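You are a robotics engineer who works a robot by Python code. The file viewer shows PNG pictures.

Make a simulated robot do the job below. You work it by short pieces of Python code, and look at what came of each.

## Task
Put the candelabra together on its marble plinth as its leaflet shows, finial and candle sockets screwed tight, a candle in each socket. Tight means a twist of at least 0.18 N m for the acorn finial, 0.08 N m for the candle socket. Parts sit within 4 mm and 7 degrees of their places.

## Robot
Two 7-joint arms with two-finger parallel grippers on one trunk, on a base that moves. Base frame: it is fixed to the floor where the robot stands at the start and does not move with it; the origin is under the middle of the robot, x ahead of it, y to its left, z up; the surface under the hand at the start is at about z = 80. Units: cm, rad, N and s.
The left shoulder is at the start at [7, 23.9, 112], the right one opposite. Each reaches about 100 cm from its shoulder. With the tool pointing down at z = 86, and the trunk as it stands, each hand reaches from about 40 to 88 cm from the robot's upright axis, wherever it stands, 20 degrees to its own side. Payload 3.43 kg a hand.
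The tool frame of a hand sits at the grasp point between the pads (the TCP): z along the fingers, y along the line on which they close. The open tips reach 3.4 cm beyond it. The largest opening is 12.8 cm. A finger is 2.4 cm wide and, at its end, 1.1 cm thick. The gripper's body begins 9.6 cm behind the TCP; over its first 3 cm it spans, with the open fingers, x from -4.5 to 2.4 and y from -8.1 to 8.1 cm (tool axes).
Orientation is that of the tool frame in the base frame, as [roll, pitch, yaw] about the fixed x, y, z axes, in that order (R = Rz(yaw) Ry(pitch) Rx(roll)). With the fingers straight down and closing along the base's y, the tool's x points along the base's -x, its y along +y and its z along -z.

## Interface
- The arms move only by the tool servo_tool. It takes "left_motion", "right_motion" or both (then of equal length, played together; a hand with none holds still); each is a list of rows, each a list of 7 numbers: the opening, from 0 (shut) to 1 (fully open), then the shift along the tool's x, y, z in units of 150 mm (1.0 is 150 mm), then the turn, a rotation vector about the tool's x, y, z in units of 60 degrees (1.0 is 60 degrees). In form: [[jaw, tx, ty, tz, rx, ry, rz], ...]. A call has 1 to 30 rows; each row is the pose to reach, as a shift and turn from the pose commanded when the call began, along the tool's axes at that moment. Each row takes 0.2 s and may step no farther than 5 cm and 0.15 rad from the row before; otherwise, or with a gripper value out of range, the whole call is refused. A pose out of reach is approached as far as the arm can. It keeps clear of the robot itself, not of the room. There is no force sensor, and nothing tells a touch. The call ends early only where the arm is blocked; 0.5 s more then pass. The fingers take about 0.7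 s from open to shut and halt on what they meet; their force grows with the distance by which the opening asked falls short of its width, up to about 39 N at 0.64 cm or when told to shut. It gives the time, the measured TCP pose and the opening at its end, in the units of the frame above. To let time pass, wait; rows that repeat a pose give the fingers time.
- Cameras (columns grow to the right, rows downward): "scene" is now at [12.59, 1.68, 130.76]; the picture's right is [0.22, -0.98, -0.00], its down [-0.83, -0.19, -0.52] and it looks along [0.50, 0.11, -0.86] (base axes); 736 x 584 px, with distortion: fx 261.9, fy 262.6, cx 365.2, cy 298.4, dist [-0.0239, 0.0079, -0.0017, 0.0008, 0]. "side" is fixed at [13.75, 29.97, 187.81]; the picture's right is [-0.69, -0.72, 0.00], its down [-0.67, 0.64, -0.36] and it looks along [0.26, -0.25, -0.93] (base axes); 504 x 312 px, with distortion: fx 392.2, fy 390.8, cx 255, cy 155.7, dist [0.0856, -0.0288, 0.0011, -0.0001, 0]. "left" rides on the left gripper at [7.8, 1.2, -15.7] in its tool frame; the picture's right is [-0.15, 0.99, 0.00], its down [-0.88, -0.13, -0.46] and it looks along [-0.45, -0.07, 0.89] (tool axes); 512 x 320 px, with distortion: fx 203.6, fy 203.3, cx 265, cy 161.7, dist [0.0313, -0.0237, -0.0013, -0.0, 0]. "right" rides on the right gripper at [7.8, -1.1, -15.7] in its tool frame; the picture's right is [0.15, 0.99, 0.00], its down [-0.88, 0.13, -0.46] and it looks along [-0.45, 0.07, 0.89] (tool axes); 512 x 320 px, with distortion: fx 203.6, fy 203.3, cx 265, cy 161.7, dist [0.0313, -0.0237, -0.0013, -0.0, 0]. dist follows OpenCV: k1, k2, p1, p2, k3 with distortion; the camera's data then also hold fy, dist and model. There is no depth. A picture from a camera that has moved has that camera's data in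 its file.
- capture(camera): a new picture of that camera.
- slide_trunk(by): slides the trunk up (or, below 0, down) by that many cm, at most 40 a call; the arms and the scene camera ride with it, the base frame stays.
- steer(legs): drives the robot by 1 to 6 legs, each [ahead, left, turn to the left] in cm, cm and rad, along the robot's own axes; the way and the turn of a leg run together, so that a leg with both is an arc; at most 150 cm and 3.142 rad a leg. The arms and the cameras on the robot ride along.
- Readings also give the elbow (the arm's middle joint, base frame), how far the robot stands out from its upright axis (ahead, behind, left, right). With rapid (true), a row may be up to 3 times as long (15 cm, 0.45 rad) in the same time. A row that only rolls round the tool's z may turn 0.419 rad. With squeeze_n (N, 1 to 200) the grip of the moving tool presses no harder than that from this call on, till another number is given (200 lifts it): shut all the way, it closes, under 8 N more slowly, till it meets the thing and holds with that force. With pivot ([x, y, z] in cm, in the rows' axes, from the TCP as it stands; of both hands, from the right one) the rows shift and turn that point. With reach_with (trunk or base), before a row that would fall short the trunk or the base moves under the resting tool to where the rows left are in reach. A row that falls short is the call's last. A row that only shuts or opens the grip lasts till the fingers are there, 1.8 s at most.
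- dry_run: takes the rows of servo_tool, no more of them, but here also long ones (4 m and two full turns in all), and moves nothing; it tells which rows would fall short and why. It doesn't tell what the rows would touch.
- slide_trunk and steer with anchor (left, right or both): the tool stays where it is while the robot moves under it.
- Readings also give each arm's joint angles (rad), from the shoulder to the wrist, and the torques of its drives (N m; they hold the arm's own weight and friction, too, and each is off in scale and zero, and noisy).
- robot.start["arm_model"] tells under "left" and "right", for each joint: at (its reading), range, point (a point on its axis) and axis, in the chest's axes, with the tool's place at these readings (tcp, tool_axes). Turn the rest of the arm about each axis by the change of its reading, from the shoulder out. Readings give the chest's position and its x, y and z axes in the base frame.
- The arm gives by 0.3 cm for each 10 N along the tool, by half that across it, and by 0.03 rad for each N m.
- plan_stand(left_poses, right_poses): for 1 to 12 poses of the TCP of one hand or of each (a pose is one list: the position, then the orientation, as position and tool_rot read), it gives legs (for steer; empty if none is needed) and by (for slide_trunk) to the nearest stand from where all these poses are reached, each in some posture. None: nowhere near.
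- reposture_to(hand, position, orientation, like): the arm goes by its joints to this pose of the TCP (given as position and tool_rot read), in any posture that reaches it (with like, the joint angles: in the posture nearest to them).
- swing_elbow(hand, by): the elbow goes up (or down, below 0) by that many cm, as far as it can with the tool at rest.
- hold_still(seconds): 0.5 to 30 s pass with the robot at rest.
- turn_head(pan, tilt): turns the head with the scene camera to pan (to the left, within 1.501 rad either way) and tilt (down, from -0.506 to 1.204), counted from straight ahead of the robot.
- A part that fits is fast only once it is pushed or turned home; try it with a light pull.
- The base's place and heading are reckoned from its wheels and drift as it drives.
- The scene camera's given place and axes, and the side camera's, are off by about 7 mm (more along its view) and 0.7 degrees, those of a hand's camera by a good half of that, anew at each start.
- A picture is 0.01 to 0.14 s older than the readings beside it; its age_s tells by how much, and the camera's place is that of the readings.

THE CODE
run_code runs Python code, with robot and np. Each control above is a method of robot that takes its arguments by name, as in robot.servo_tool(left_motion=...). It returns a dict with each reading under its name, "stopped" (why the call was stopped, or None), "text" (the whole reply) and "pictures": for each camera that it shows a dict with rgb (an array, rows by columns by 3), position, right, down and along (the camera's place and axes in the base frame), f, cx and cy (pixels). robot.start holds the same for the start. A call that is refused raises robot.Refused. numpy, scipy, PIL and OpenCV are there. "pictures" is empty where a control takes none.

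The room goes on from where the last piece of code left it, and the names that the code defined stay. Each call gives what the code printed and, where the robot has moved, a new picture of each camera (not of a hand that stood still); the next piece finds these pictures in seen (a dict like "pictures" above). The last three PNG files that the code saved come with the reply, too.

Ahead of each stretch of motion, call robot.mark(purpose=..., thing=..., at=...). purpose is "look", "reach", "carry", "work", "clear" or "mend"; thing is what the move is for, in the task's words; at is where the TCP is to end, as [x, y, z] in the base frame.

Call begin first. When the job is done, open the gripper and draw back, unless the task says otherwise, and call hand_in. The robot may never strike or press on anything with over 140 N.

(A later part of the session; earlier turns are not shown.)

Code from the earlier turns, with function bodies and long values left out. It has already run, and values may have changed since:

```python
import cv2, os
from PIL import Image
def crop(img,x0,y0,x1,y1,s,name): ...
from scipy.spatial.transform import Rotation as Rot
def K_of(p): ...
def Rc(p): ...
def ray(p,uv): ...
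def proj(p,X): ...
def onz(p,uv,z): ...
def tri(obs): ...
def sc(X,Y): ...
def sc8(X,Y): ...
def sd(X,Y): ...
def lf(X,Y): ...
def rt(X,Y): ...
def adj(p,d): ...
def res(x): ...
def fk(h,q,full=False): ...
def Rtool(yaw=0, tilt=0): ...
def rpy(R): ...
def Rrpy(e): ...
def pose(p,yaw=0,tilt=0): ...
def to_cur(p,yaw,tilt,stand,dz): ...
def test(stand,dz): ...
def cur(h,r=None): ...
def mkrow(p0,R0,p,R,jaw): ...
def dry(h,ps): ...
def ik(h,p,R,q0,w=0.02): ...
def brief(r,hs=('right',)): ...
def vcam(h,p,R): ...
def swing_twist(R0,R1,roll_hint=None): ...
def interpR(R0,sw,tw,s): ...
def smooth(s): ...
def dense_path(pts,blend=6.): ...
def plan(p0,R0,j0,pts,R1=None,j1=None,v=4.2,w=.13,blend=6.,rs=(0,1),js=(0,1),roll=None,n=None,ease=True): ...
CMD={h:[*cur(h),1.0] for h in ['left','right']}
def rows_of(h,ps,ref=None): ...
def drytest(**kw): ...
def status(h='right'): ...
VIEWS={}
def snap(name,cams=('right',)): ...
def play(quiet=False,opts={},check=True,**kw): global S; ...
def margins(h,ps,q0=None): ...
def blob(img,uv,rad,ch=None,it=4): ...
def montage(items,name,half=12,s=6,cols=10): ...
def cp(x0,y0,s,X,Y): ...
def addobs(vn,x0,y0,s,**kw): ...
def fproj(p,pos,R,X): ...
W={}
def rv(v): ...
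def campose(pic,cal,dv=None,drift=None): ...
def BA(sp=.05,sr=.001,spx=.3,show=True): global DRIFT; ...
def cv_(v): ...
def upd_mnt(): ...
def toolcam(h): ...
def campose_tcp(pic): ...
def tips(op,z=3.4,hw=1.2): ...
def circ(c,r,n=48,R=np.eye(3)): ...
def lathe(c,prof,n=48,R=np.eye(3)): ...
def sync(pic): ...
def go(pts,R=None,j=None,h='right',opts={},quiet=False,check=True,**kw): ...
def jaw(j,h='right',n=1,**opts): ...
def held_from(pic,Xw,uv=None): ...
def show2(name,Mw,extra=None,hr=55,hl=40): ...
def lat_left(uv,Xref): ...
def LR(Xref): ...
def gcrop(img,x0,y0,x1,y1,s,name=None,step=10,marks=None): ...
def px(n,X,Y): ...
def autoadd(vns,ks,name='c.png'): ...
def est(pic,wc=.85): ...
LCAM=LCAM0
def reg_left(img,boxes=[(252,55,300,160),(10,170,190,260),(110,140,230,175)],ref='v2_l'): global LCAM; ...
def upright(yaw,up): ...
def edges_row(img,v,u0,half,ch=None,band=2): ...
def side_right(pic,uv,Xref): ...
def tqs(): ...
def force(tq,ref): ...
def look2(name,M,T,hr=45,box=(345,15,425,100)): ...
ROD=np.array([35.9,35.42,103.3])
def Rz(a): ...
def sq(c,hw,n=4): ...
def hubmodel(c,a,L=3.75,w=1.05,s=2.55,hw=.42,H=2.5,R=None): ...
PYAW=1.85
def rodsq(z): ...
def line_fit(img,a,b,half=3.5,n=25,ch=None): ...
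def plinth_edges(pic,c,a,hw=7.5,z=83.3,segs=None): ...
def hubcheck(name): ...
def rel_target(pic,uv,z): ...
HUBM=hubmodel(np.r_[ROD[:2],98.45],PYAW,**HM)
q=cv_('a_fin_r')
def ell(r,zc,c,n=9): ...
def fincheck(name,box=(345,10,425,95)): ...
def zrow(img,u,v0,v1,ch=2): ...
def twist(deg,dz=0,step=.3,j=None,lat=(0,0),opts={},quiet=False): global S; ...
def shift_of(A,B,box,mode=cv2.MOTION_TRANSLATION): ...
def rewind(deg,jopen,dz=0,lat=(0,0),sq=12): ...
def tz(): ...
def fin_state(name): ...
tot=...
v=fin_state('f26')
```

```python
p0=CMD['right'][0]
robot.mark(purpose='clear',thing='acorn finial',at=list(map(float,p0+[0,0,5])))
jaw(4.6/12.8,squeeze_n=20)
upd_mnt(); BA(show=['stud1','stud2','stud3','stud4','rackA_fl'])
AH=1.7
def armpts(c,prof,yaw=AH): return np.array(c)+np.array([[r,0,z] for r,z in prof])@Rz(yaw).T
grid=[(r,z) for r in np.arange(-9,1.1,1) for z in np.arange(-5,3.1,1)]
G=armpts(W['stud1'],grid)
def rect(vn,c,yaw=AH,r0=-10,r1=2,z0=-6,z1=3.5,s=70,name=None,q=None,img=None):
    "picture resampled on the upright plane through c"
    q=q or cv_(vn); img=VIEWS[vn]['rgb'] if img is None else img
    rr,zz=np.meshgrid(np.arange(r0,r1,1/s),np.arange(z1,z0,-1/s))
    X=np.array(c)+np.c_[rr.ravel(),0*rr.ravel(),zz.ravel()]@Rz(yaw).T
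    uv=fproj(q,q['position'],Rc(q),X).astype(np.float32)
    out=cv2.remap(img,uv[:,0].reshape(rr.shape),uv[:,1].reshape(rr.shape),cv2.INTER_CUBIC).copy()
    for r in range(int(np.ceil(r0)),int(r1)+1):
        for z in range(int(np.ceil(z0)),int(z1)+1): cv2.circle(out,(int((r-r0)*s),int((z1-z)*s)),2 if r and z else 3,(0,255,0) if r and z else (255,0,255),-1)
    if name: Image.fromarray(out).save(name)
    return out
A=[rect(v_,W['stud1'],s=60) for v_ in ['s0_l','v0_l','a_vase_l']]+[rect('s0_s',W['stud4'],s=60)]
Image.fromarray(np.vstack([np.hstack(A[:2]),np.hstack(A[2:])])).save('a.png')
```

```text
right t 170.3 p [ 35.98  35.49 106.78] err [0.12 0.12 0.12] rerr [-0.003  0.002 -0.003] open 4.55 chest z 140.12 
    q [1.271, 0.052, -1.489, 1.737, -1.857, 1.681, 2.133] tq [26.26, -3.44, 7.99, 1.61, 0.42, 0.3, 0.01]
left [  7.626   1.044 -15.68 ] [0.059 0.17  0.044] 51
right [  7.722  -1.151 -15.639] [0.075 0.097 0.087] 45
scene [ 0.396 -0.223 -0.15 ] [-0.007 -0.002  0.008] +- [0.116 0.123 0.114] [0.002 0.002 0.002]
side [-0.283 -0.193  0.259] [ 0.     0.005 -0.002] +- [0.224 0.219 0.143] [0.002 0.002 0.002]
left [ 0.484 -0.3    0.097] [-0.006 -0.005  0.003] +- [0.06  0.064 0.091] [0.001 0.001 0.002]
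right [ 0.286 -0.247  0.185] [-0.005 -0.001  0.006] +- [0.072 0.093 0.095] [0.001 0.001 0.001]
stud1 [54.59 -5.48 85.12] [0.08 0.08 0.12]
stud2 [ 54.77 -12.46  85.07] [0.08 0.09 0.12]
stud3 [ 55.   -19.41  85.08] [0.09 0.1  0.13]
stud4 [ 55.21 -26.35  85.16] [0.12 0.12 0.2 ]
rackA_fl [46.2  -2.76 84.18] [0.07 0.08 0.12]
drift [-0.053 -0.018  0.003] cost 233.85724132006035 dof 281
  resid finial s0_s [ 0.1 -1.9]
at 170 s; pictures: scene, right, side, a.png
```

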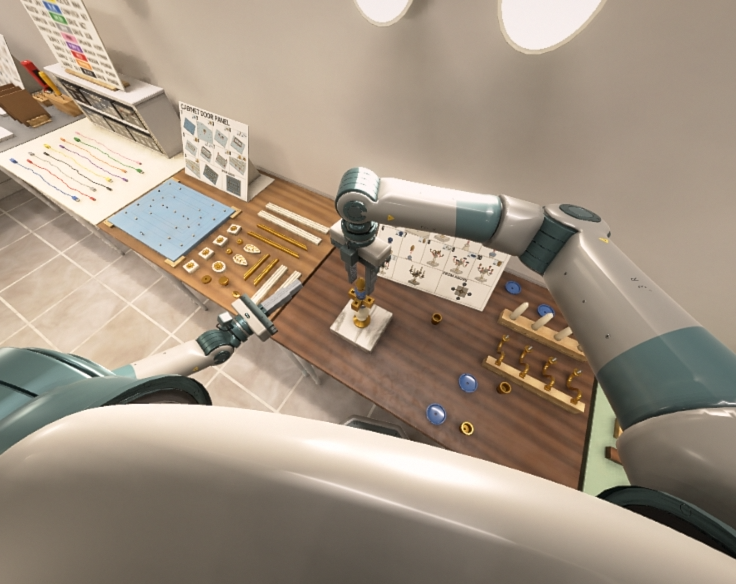

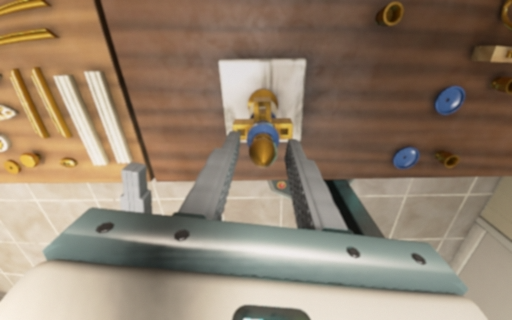

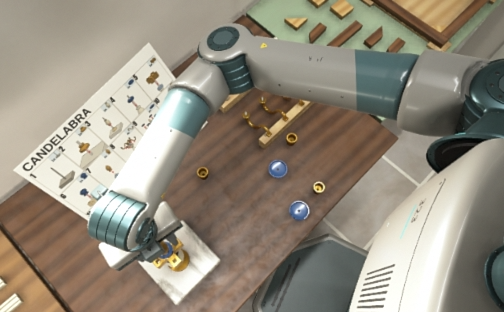

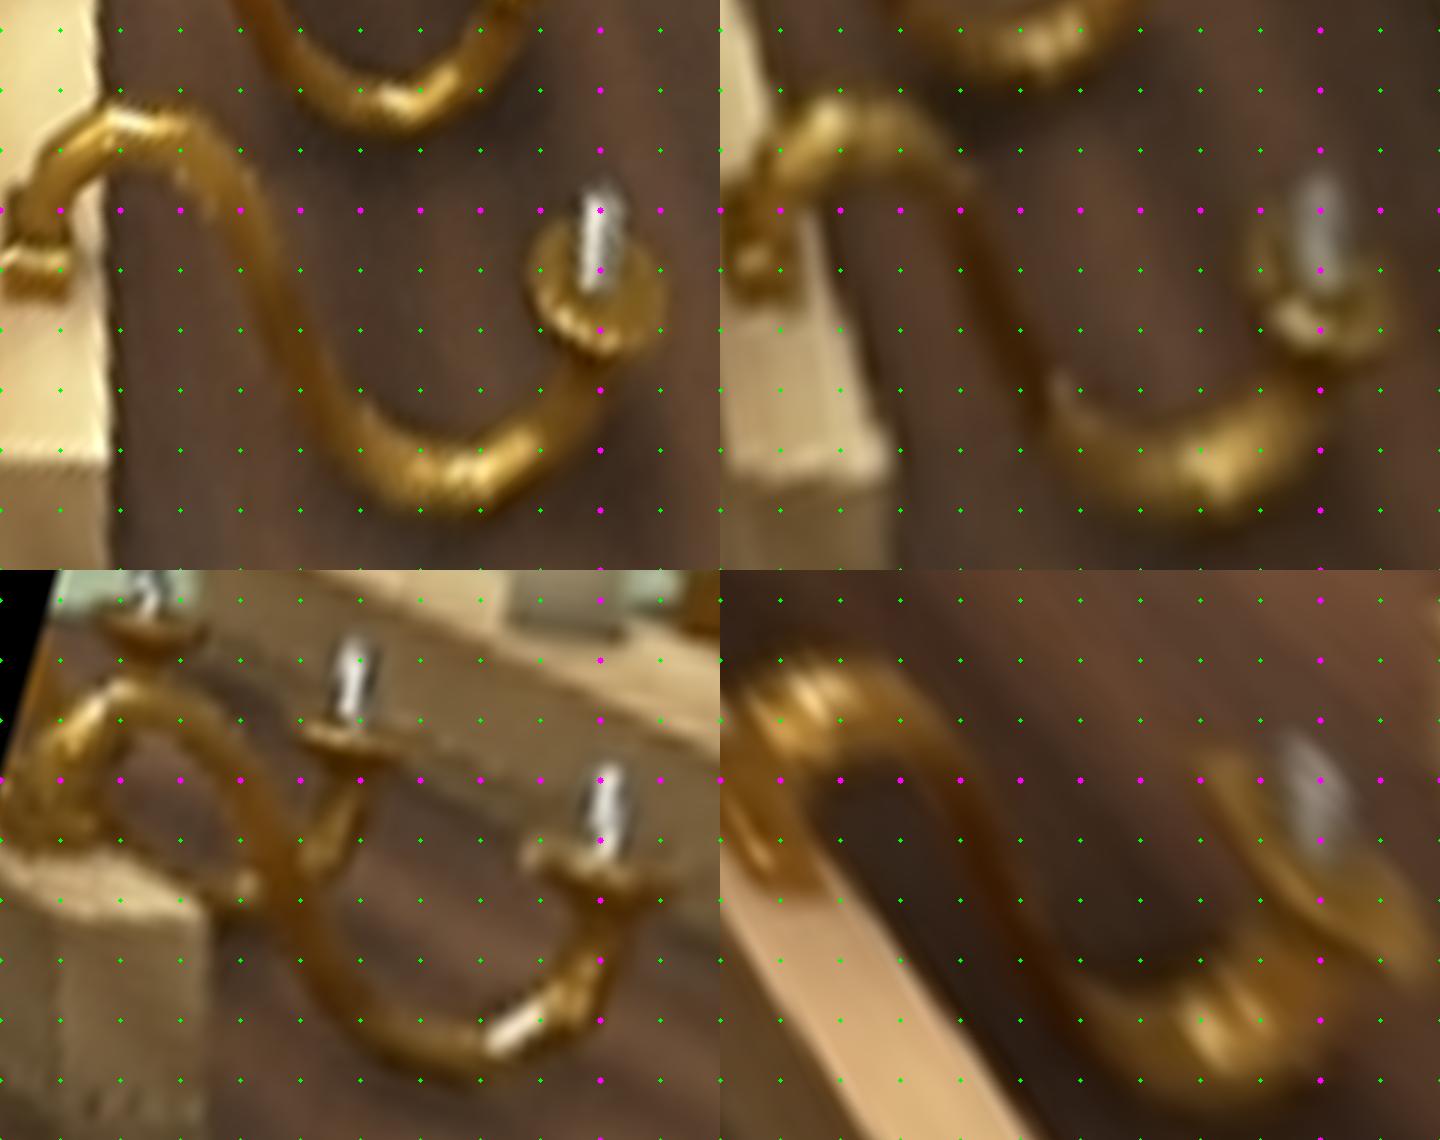

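```python
CL=[(-9.4,-.6),(-9.35,0),(-8.9,.8),(-8.3,1.2),(-7.6,1.3),(-6.8,1.0),(-6.1,.2),(-5.3,-1.8),(-4.3,-3.7),(-3.5,-4.3),(-2.6,-4.5),(-1.6,-4.3),(-.8,-3.8),(-.1,-2.6),(0,-1.5)]
def armmodel(c,R,peg=0):
    "c: centre of the collar's underside; R: arm axes (x outward, z up)"
    o=np.array([9.4,0,.95])
    pts=[np.array([[r,0,z] for r,z in CL])+o,sq([0,0,.35],.575,2),sq([0,0,0],.575,1),circ(o+[0,0,-1.2],1.05,20),circ(o+[0,0,.15],.25,8)]
    if peg: pts+=[sq([0,0,-peg],.39,1),sq([0,0,-peg/2],.39,1)]
    return np.array(c)+np.vstack(pts)@R.T
COL=[W['stud%d'%i]*[1,1,0]+Rz(AH)@[-9.4,0,0]+[0,0,84.18] for i in (1,2,3,4)]; print(np.array(COL))
CMD['right'][0]=CMD['right'][0]+[.03,.02,.02]; CMD['right'][1]=Rz(-.25)@CMD['right'][1]
p0=CMD['right'][0]; Ra=Rtool(AH,0); pa=COL[0]+Rz(AH)@[1.1,0,4.15]
robot.mark(purpose='reach',thing='first arm',at=list(map(float,pa)))
ps=plan(*CMD['right'],[p0+[0,0,6.5],[43,10,108],pa+[0,1,10],pa+[0,0,4.5]],Ra,3.0/12.8,blend=5,rs=(.08,.92),js=(.3,.6),roll=-3.3,w=.14)
print(len(ps)); play(right=ps)
v=snap('a_arm1',('right','left')); print(reg_left(v['left']['rgb']))
q=cv_('a_arm1_r'); print(est(v['right'])[0]-CMD['right'][0])
gcrop(v['right']['rgb'],170,70,350,230,6,'a.png',marks=proj(q,np.vstack([armmodel(c,Rz(AH)) for c in COL[:2]])))
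gcrop(v['left']['rgb'],330,10,430,150,7,'b.png',marks=proj(LCAM,HUBM))
```

```text
[[ 45.194  -5.754  84.18 ]
 [ 45.371 -12.738  84.18 ]
 [ 45.609 -19.693  84.18 ]
 [ 45.81  -26.627  84.18 ]]
28
Traceback (most recent call last):
  File "code64", line 14, in <module>
    print(len(ps)); play(right=ps)
                    ~~~~^^^^^^^^^^
  File "code11", line 9, in play
    if not t.startswith('every row'): raise RuntimeError('dry run: '+t)
                                      ^^^^^^^^^^^^^^^^^^^^^^^^^^^^^^^^^
RuntimeError: dry run: right hand would fall short: row 25, 26, 27, 28 (row 25: joint 6, 7 at its end (1 is at the shoulder); short by 0.3 cm and 1.414 rad; another posture of the arm reaches the last pose; with reach_with the robot looks for a place from which the rows are in reach)
at 170 s; pictures: scene, side
```

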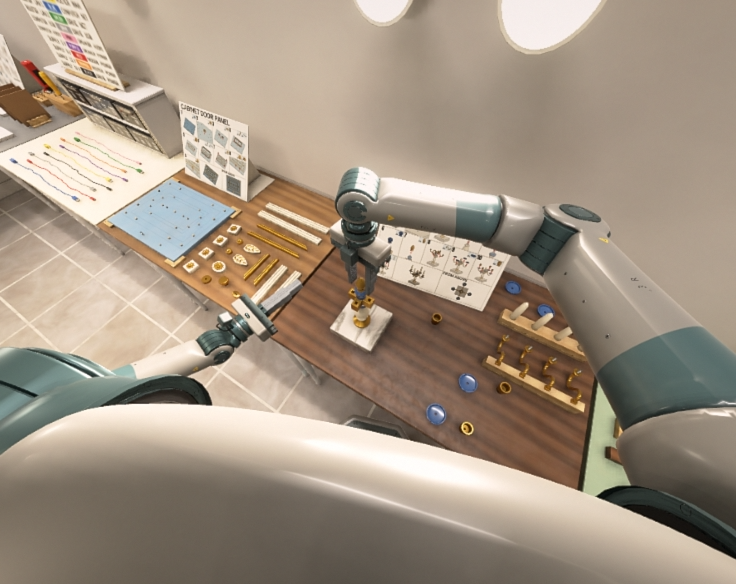

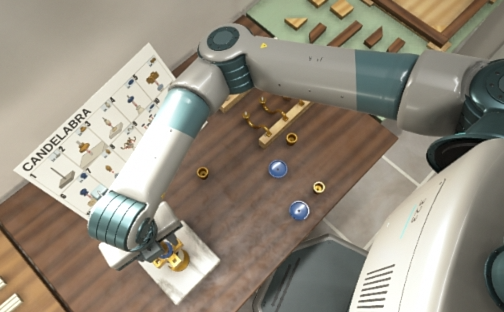

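```python
def rows_of(h,ps,ref=None):
    p0,R0=ref or CMD[h][:2]; out=[]; prev=np.zeros(3)
    for p,R,j in ps:
        w=Rot.from_matrix(R0.T@R).as_rotvec(); a=np.linalg.norm(w)
        if a>1e-9: w=min([w*(a+2*np.pi*k)/a for k in(-1,0,1)],key=lambda x:np.linalg.norm(x-prev))
        prev=w; out.append([float(j)]+list(map(float,R0.T@(np.array(p)-p0)/15.))+list(map(float,w/(np.pi/3))))
    return out
ps=plan(*CMD['right'],[p0+[0,0,6.5],[43,10,108],pa+[0,1,10],pa+[0,0,4.5]],Ra,3.0/12.8,blend=5,rs=(.08,.92),js=(.3,.6),roll=-3.3,w=.135)
print(len(ps)); play(right=ps)
v=snap('a_arm1',('right','left')); print(reg_left(v['left']['rgb']))
q=cv_('a_arm1_r'); print(est(v['right'])[0]-CMD['right'][0])
gcrop(v['right']['rgb'],170,70,350,230,6,'a.png',marks=proj(q,np.vstack([armmodel(c,Rz(AH)) for c in COL[:2]])))
gcrop(v['left']['rgb'],330,10,430,150,7,'b.png',marks=proj(LCAM,HUBM))
```

```text
29
right t 177.4 p [46.19 -5.69 92.81] err [-0.1   0.03 -0.02] rerr [ 0.001  0.004 -0.003] open 2.93 chest z 140.08 
    q [1.211, 1.019, -1.843, 2.101, -2.054, 1.187, -1.613] tq [19.7, 4.59, 6.36, 2.54, 0.45, 0.21, -0.07]
(array([ 0.02, -0.21], dtype=float32), 0.996)
[-0.031  0.03   0.014]
at 177 s; pictures: scene, right, left, side, a.png, b.png
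```

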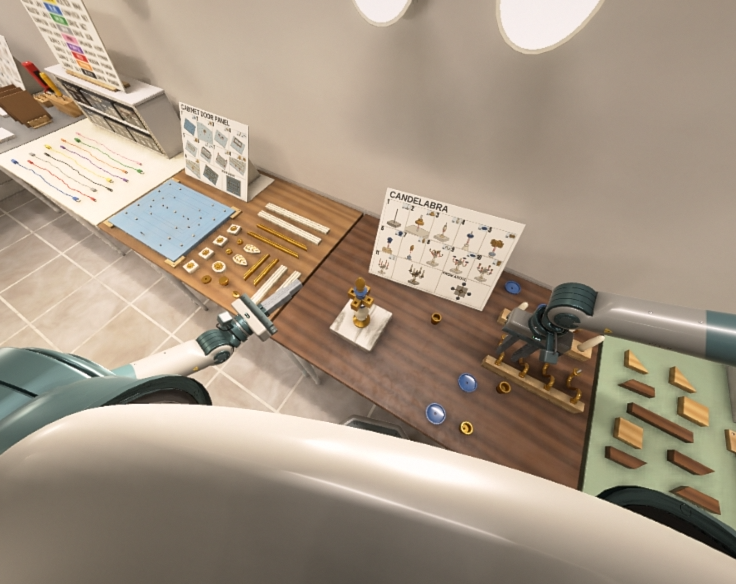

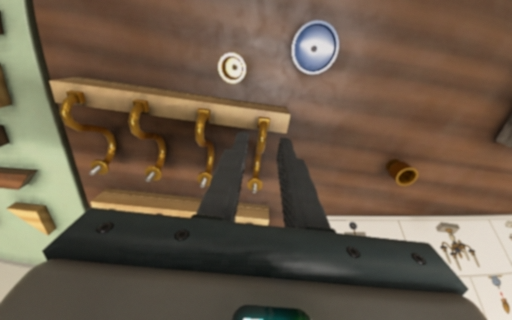

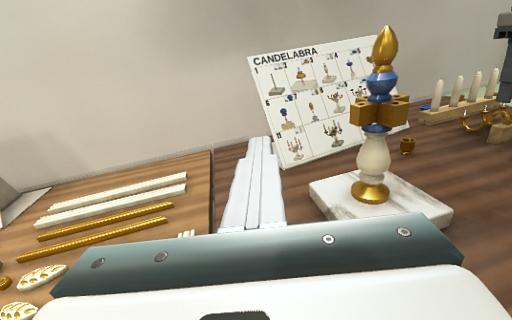

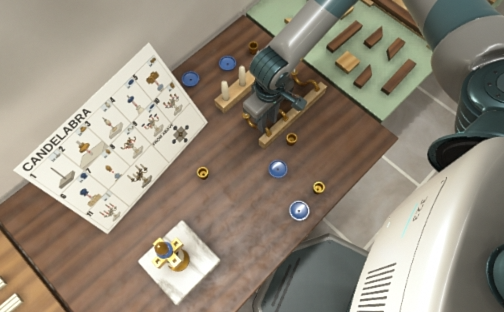

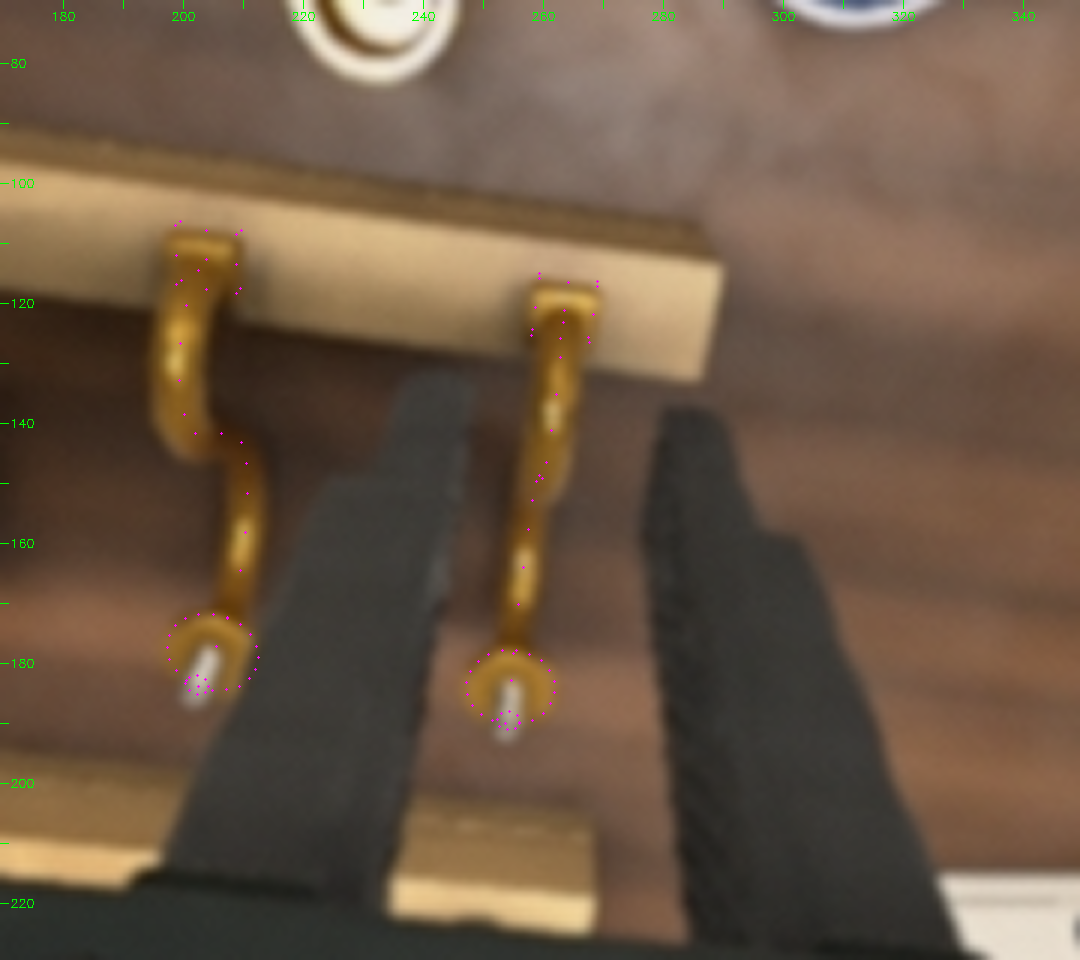

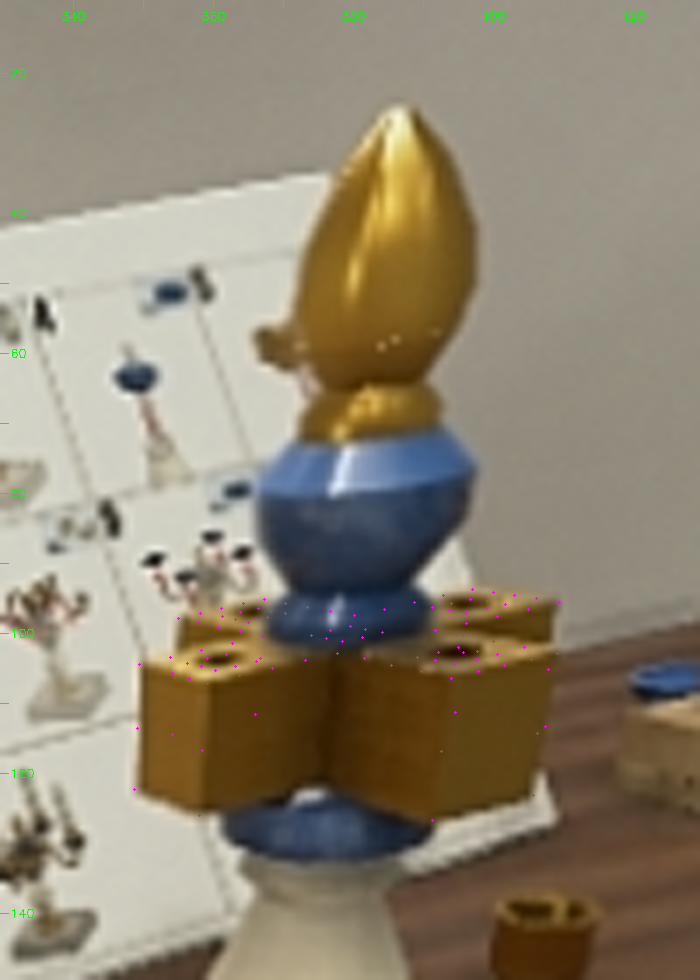

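```python
for c in COL: c[0]+=.15
def armmodel(c,R,peg=0):
    o=np.array([9.25,0,.95])
    pts=[np.array([[r,0,z] for r,z in CL])+[9.4,0,.95],sq([0,0,.35],.6,2),sq([0,0,0],.6,1),circ(o+[0,0,-1.2],1.05,20),circ(o+[0,0,.25],.25,8)]
    if peg: pts+=[sq([0,0,-peg],.39,1),sq([0,0,-peg/2],.39,1)]
    return np.array(c)+np.vstack(pts)@R.T
pa=COL[0]+Rz(AH)@[1.1,0,4.15]
go([pa+[.05,-.04,0]],v=1.8,j=2.4/12.8)
t0=tqs()
jaw(0,squeeze_n=200); print(force(tqs(),t0))
v=snap('g_arm1',('right',)); p,R=est(v['right'],.6); print(p)
ha=R.T@(COL[0]-p); Rha=R.T@Rz(AH); print(ha)
gcrop(v['right']['rgb'],225,100,305,220,9,'c.png',marks=proj(toolcam('right'),armmodel(ha,Rha)))
robot.mark(purpose='carry',thing='first arm',at=list(map(float,np.r_[ROD[:2],102.6]+Rz(PYAW)@[3.7,0,0])))
go([CMD['right'][0]+[0,0,3.0]],v=.9); print(force(tqs(),t0))
v=snap('g_arm1b',('right','left')); print(reg_left(v['left']['rgb'])); p,R=est(v['right'],.6)
gcrop(v['right']['rgb'],225,100,305,220,9,'a.png',marks=proj(toolcam('right'),armmodel(ha,Rha,2)))
gcrop(v['left']['rgb'],452,80,512,150,14,'b.png',marks=proj(LCAM,armmodel(p+R@ha,R@Rha,2)))
```

```text
right t 179.3 p [46.57 -5.66 88.34] err [0.08 0.1  0.01] rerr [ 0.006 -0.003 -0.004] open 2.49 chest z 140.08 
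    q [1.134, 0.983, -1.855, 2.016, -2.121, 1.117, -1.618] tq [19.51, 6.83, 6.21, 3.67, 0.34, 0.16, -0.09]
right t 179.9 p [46.56 -5.69 88.37] err [0.07 0.07 0.04] rerr [ 0.006 -0.003 -0.004] open 1.32 chest z 140.08 
    q [1.134, 0.983, -1.855, 2.016, -2.119, 1.117, -1.618] tq [20.14, 5.47, 5.58, 2.63, 0.4, 0.18, -0.12]
[-0.5 -0.1  1.7]
[46.471 -5.728 88.364]
[ 1.137 -0.017  4.182]
right t 181.6 p [46.52 -5.78 91.37] err [ 0.03 -0.02  0.04] rerr [ 0.004 -0.002 -0.004] open 0.86 chest z 140.08 
    q [1.176, 1.012, -1.836, 2.072, -2.08, 1.164, -1.621] tq [20.08, 6.09, 6.3, 2.96, 0.42, 0.2, -0.12]
[-0.3  0.1 -0. ]
(array([ 0.01, -0.21], dtype=float32), 0.996)
at 182 s; pictures: scene, right, side, c.png, a.png, b.png
```

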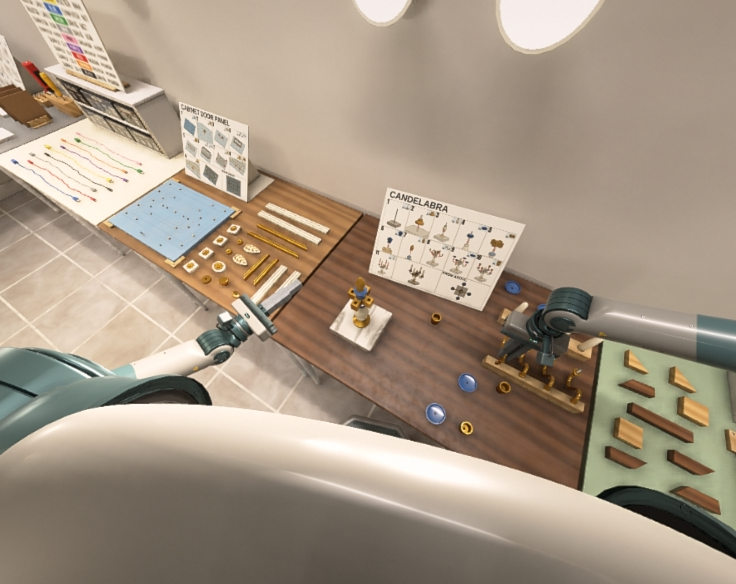

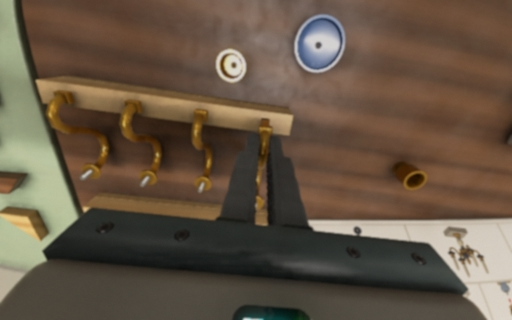

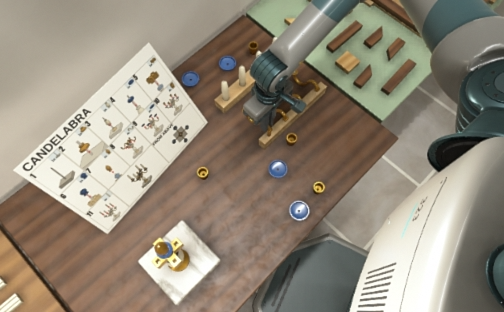

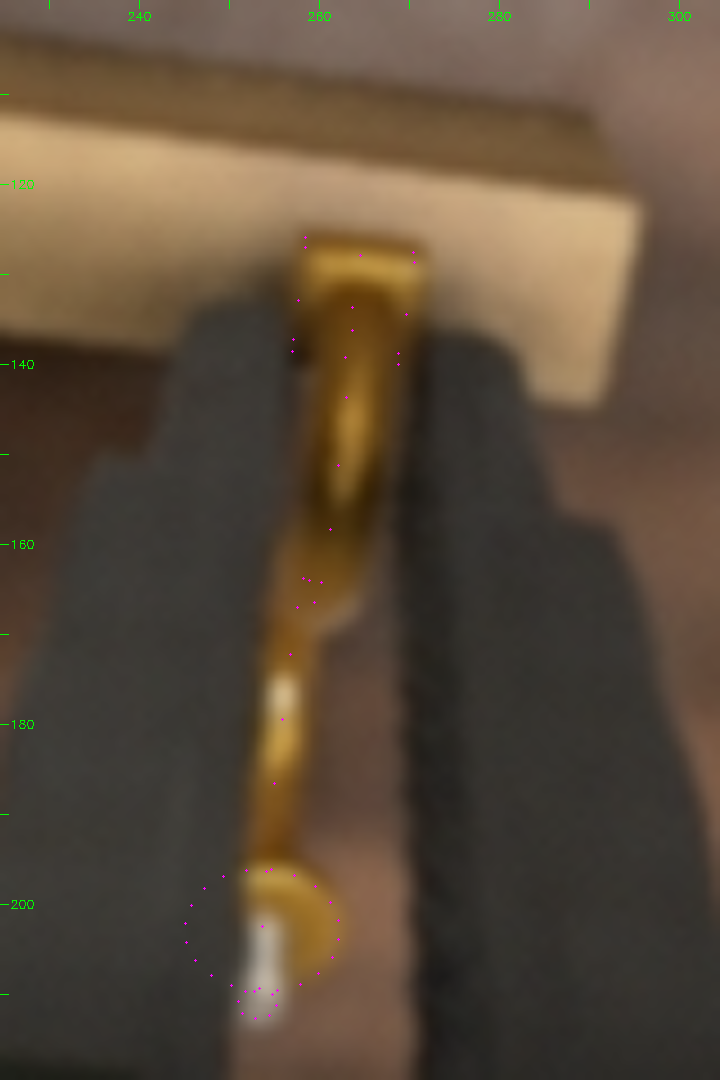

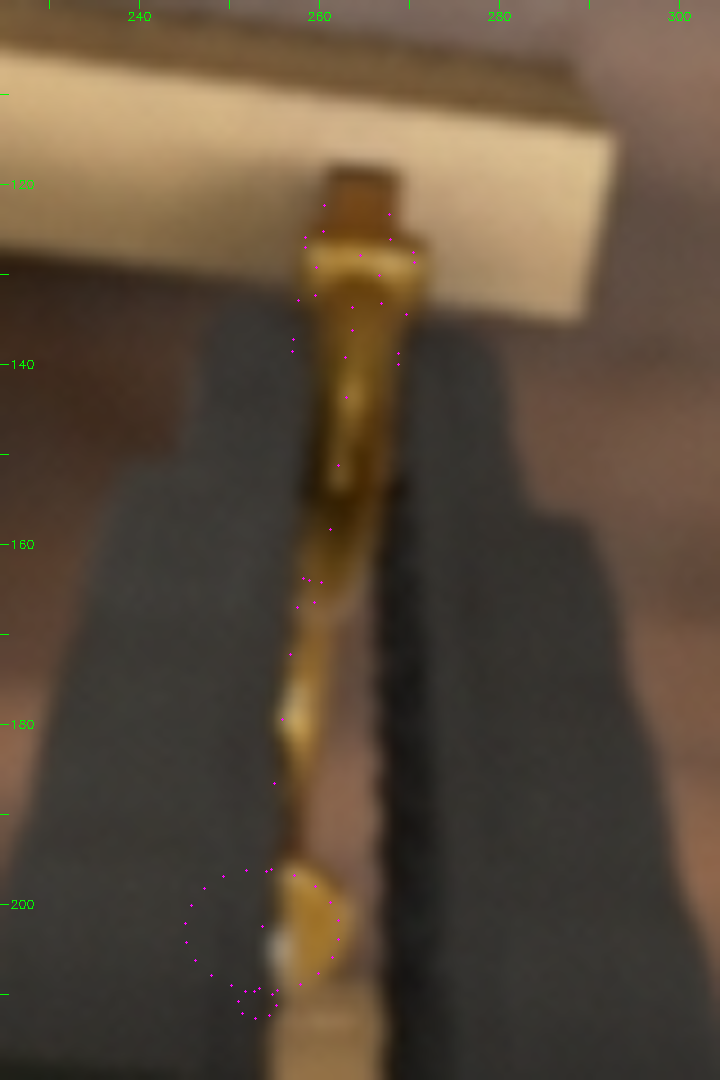

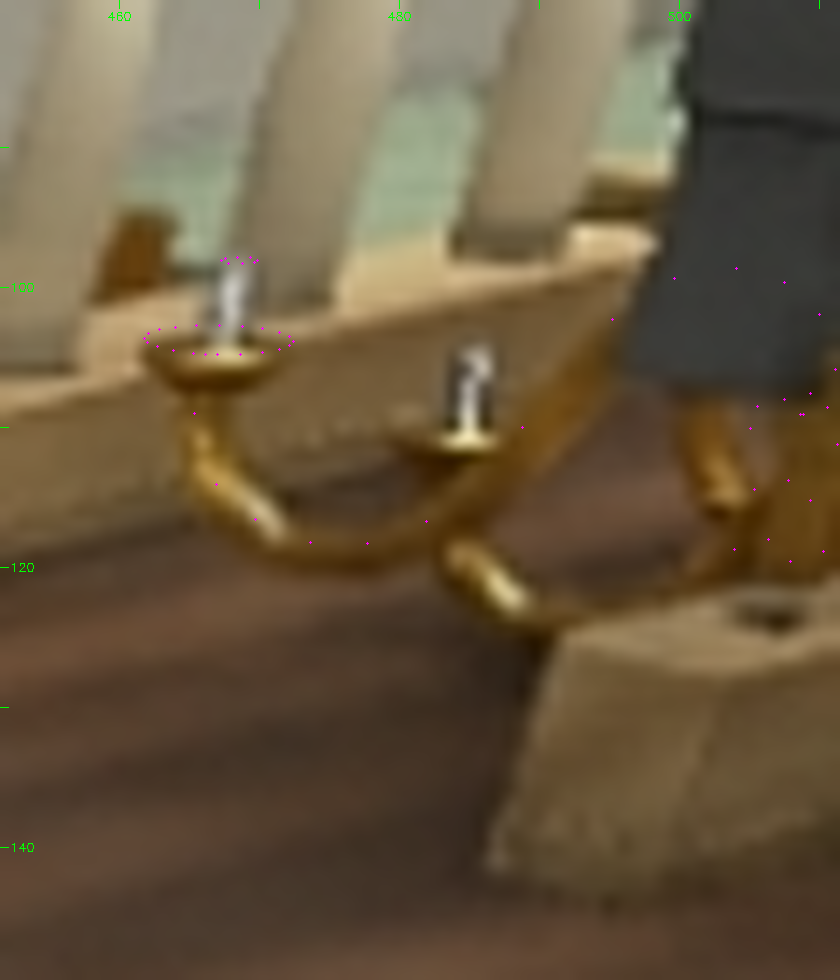

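```python
HZ=98.45
def socket(k): return np.r_[ROD[:2],HZ]+Rz(PYAW+90*k)@[2.6,0,0]
def arm_pose(k,ha,Rha,h,out=0):
    R=Rz(PYAW+90*k)@Rha.T
    return socket(k)+Rz(PYAW+90*k)@[out,0,h]-R@ha,R
ha=np.array([1.17,.03,4.18]); Rha=Rz(-1.0)@Rha if False else Rha
pt,Rp=arm_pose(0,ha,Rha,3.0,.1)
p0=CMD['right'][0]
go([p0+[0,1,9],pt+[4,-12,1.5],pt+[1.5,0,1],pt],Rp,blend=5,v=4)
v=snap('h_arm1',('right','left')); print(reg_left(v['left']['rgb']))
p,R=campose_tcp(v['right']); print(p+R@ha-socket(0))
def armlook(name,ha,Rha,box,peg=2.2):
    p,R=campose_tcp(VIEWS[name+'_r']); M=armmodel(p+R@ha,R@Rha,peg); T=np.vstack([HUBM,lathe(np.r_[ROD[:2],101.1],[(1.78,0),(.15,5.7)],24)])
    gcrop(VIEWS[name+'_r']['rgb'],215,70,315,220,7,'a.png',marks=proj(cv_(name+'_r'),np.vstack([M,T])))
    gcrop(VIEWS[name+'_l']['rgb'],*box,int(1300/(box[2]-box[0])),'b.png',marks=proj(LCAM,np.vstack([M,T])))
armlook('h_arm1',ha,Rha,(315,40,415,130))
```

```text
right t 185.0 p [ 39.64  35.33 105.66] err [-0.12 -0.16  0.03] rerr [ 0.003 -0.002 -0.002] open 0.86 chest z 139.98 
    q [1.408, 0.082, -1.658, 1.67, -1.752, 1.48, -1.213] tq [28.03, -1.67, 8.42, 1.79, 0.42, 0.02, -0.07]
(array([ 0.07, -0.18], dtype=float32), 0.99)
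[-0.064 -0.069  3.053]
at 185 s; pictures: scene, right, left, side, a.png, b.png
```

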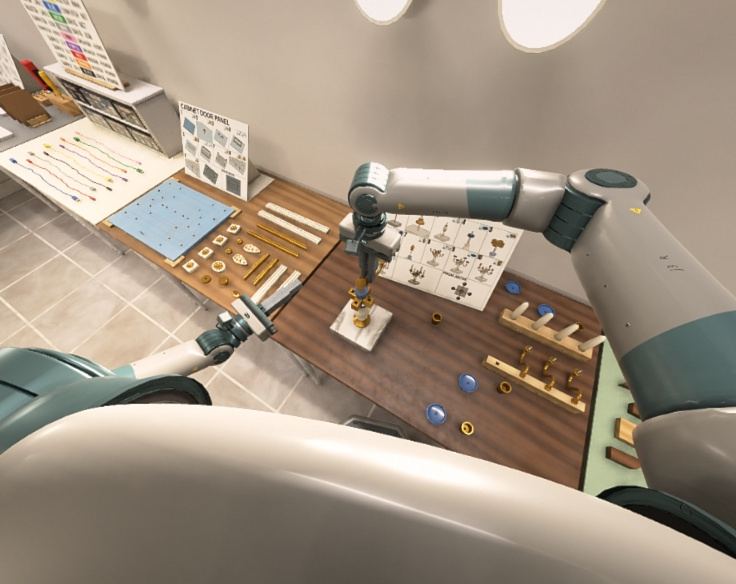

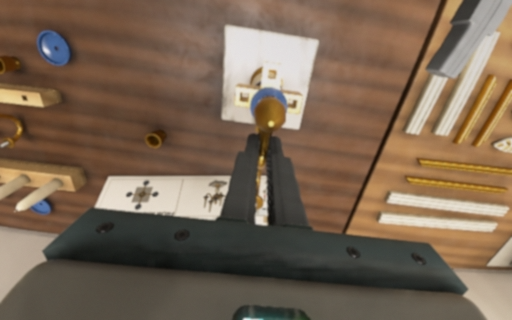

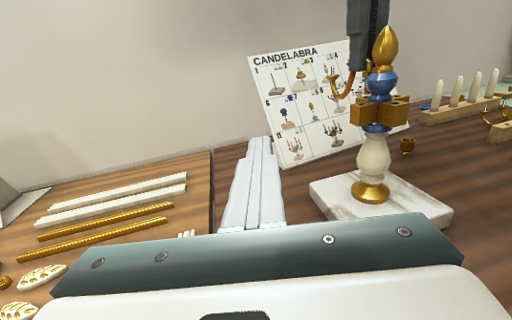

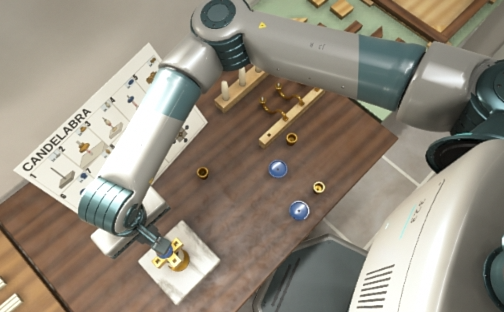

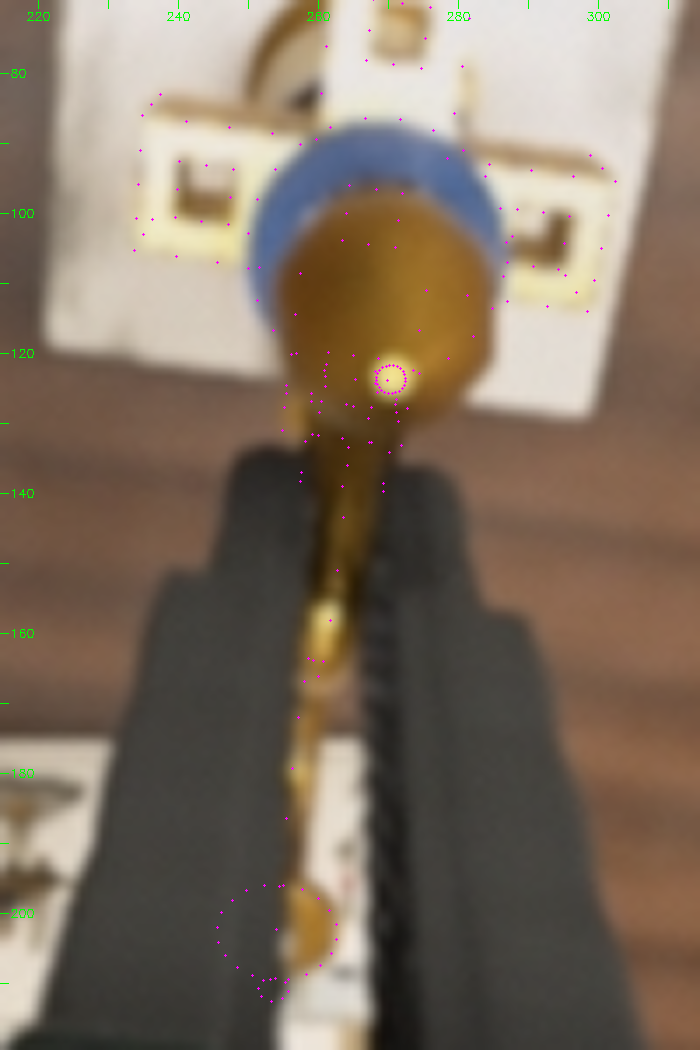

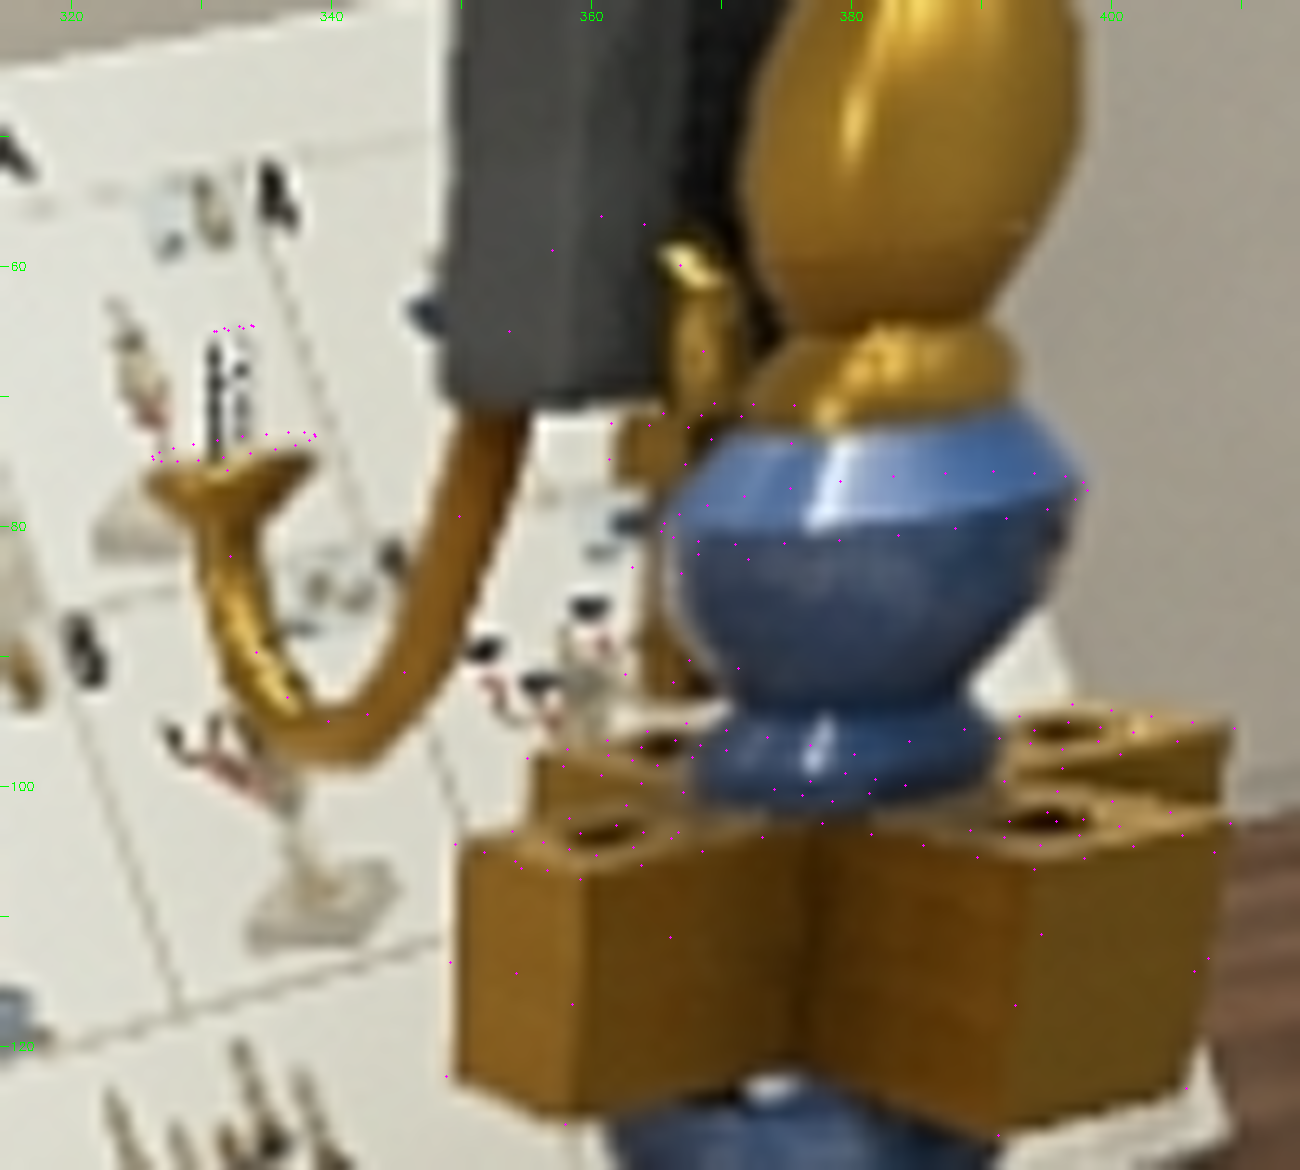

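```python
def rectL(name,c,yaw,r0,r1,z0,z1,s,f):
    return rect(None,c,yaw,r0,r1,z0,z1,s,f,q=LCAM,img=VIEWS[name+'_l']['rgb'])
def facing(c):
    e=np.array(c)-LCAM['position']; return np.degrees(np.arctan2(e[1],e[0]))-90
rectL('h_arm1',socket(0),facing(socket(0)),-2,2,-1,5,170,'a.png')
rectL('h_arm1',socket(0),PYAW,-2,12,-2,6,100,'b.png')
pts=line_fit(v['left']['rgb'],(364.5,78.5),(364,92),half=1.6,n=14,ch=2)
print([lat_left(u,socket(0)) for u in pts])
```

```text
[(-0.369, 101.01), (-0.211, 100.86), (-0.222, 100.72), (-0.365, 100.61), (-0.369, 100.47), (-0.378, 100.34), (-0.379, 100.2), (-0.379, 100.07), (-0.37, 99.93), (-0.384, 99.79), (-0.398, 99.65), (-0.338, 99.51), (-0.322, 99.36), (-0.301, 99.22)]
at 185 s; pictures: a.png, b.png
```

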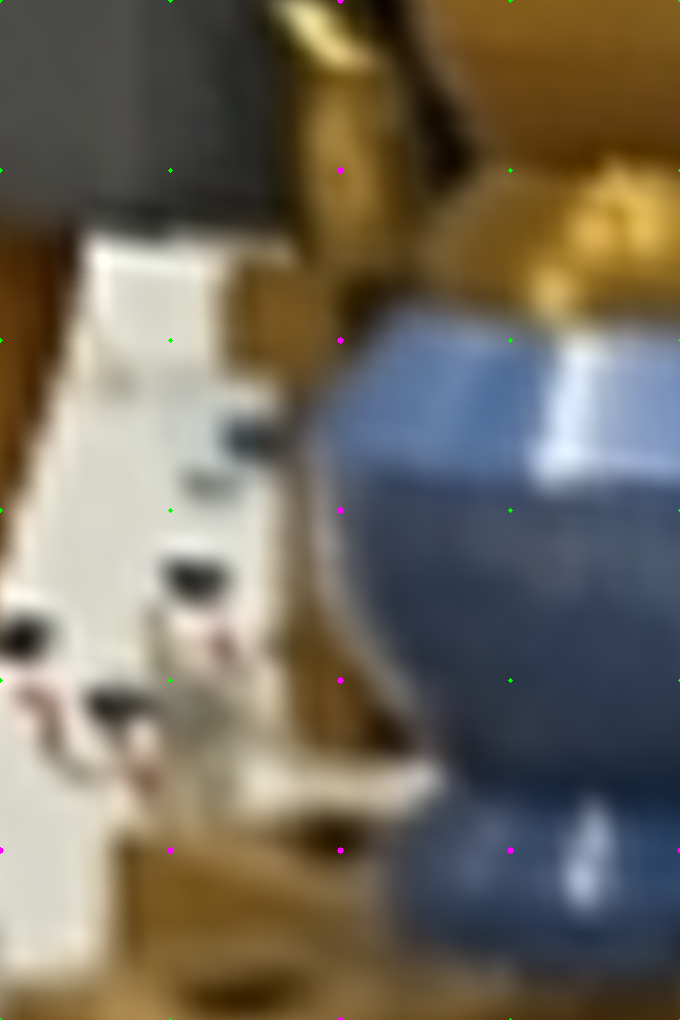

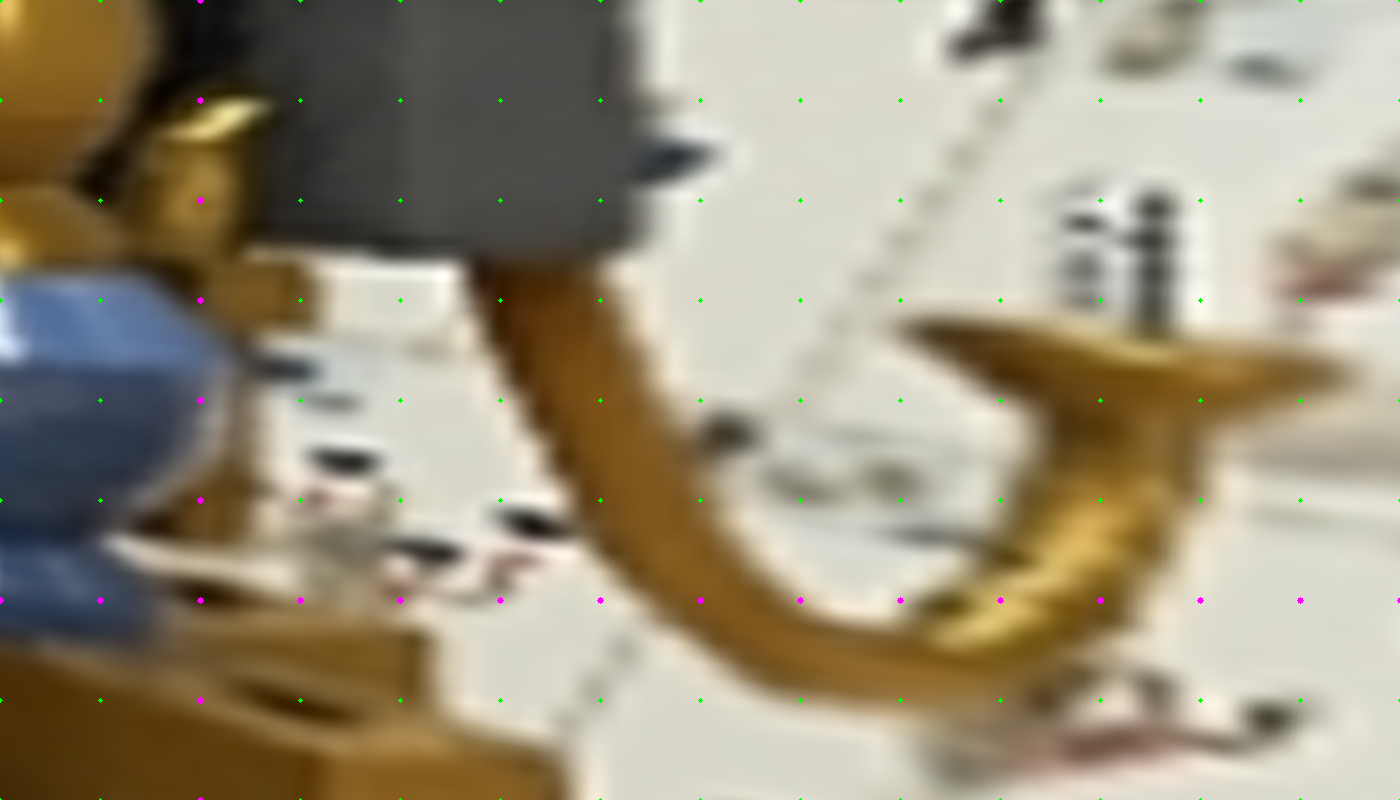

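```python
def move_about(pivot_tool,d,Rw=np.eye(3)):
    p0,R0,_=CMD['right']; R1=Rw@R0
    return p0+R0@pivot_tool+np.array(d)-R1@pivot_tool,R1
def pitch(k,a): return Rot.from_rotvec(Rz(PYAW+90*k)@[0,-a,0]).as_matrix()   # a>0 lifts the arm's outer end
pegb=ha+Rha@[0,0,-2.4]
p1,R1=move_about(pegb,[.18,.07,-.3],pitch(0,.018))
go([p1],R1,n=3)
def pegmeas(name,k,v0,v1,side=-1):
    "sideways place of the peg's edge in the left view, between the heights v0 and v1 above the socket"
    c=socket(k); e,rg=LR(c); A=proj(LCAM,c+rg*side*.5+[0,0,v1]);B=proj(LCAM,c+rg*side*.5+[0,0,v0])
    pts=line_fit(VIEWS[name+'_l']['rgb'],A,B,half=2.2,n=8,ch=2); return [lat_left(u,c)[0] for u in pts]
v=snap('h_arm1b',('right','left')); print(reg_left(v['left']['rgb']))
p,R=campose_tcp(v['right']); print(p+R@pegb-socket(0))
print(pegmeas('h_arm1b',0,.6,1.8))
ha=np.array([1.22,.04,4.36]); Rha=Rha@Rot.from_rotvec([0,.018,0]).as_matrix()
armlook('h_arm1b',ha,Rha,(315,40,415,130),2.3)
rectL('h_arm1b',socket(0),facing(socket(0)),-2,2,-1,4,170,'c.png');
```

```text
right t 186.3 p [ 39.53  35.5  105.46] err [-0.29 -0.06  0.11] rerr [0.002 0.    0.001] open 0.86 chest z 139.86 
    q [1.408, 0.077, -1.667, 1.674, -1.768, 1.48, -1.203] tq [29.25, -0.95, 8.41, 0.99, 0.21, 0.15, -0.18]
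(array([ 0.25, -0.31], dtype=float32), 0.984)
[0.018 0.079 0.34 ]
[-0.461, -0.435, -0.485, -0.436, -0.397, -0.384, -0.416, -0.415]
at 186 s; pictures: scene, left, side, a.png, b.png, c.png
```

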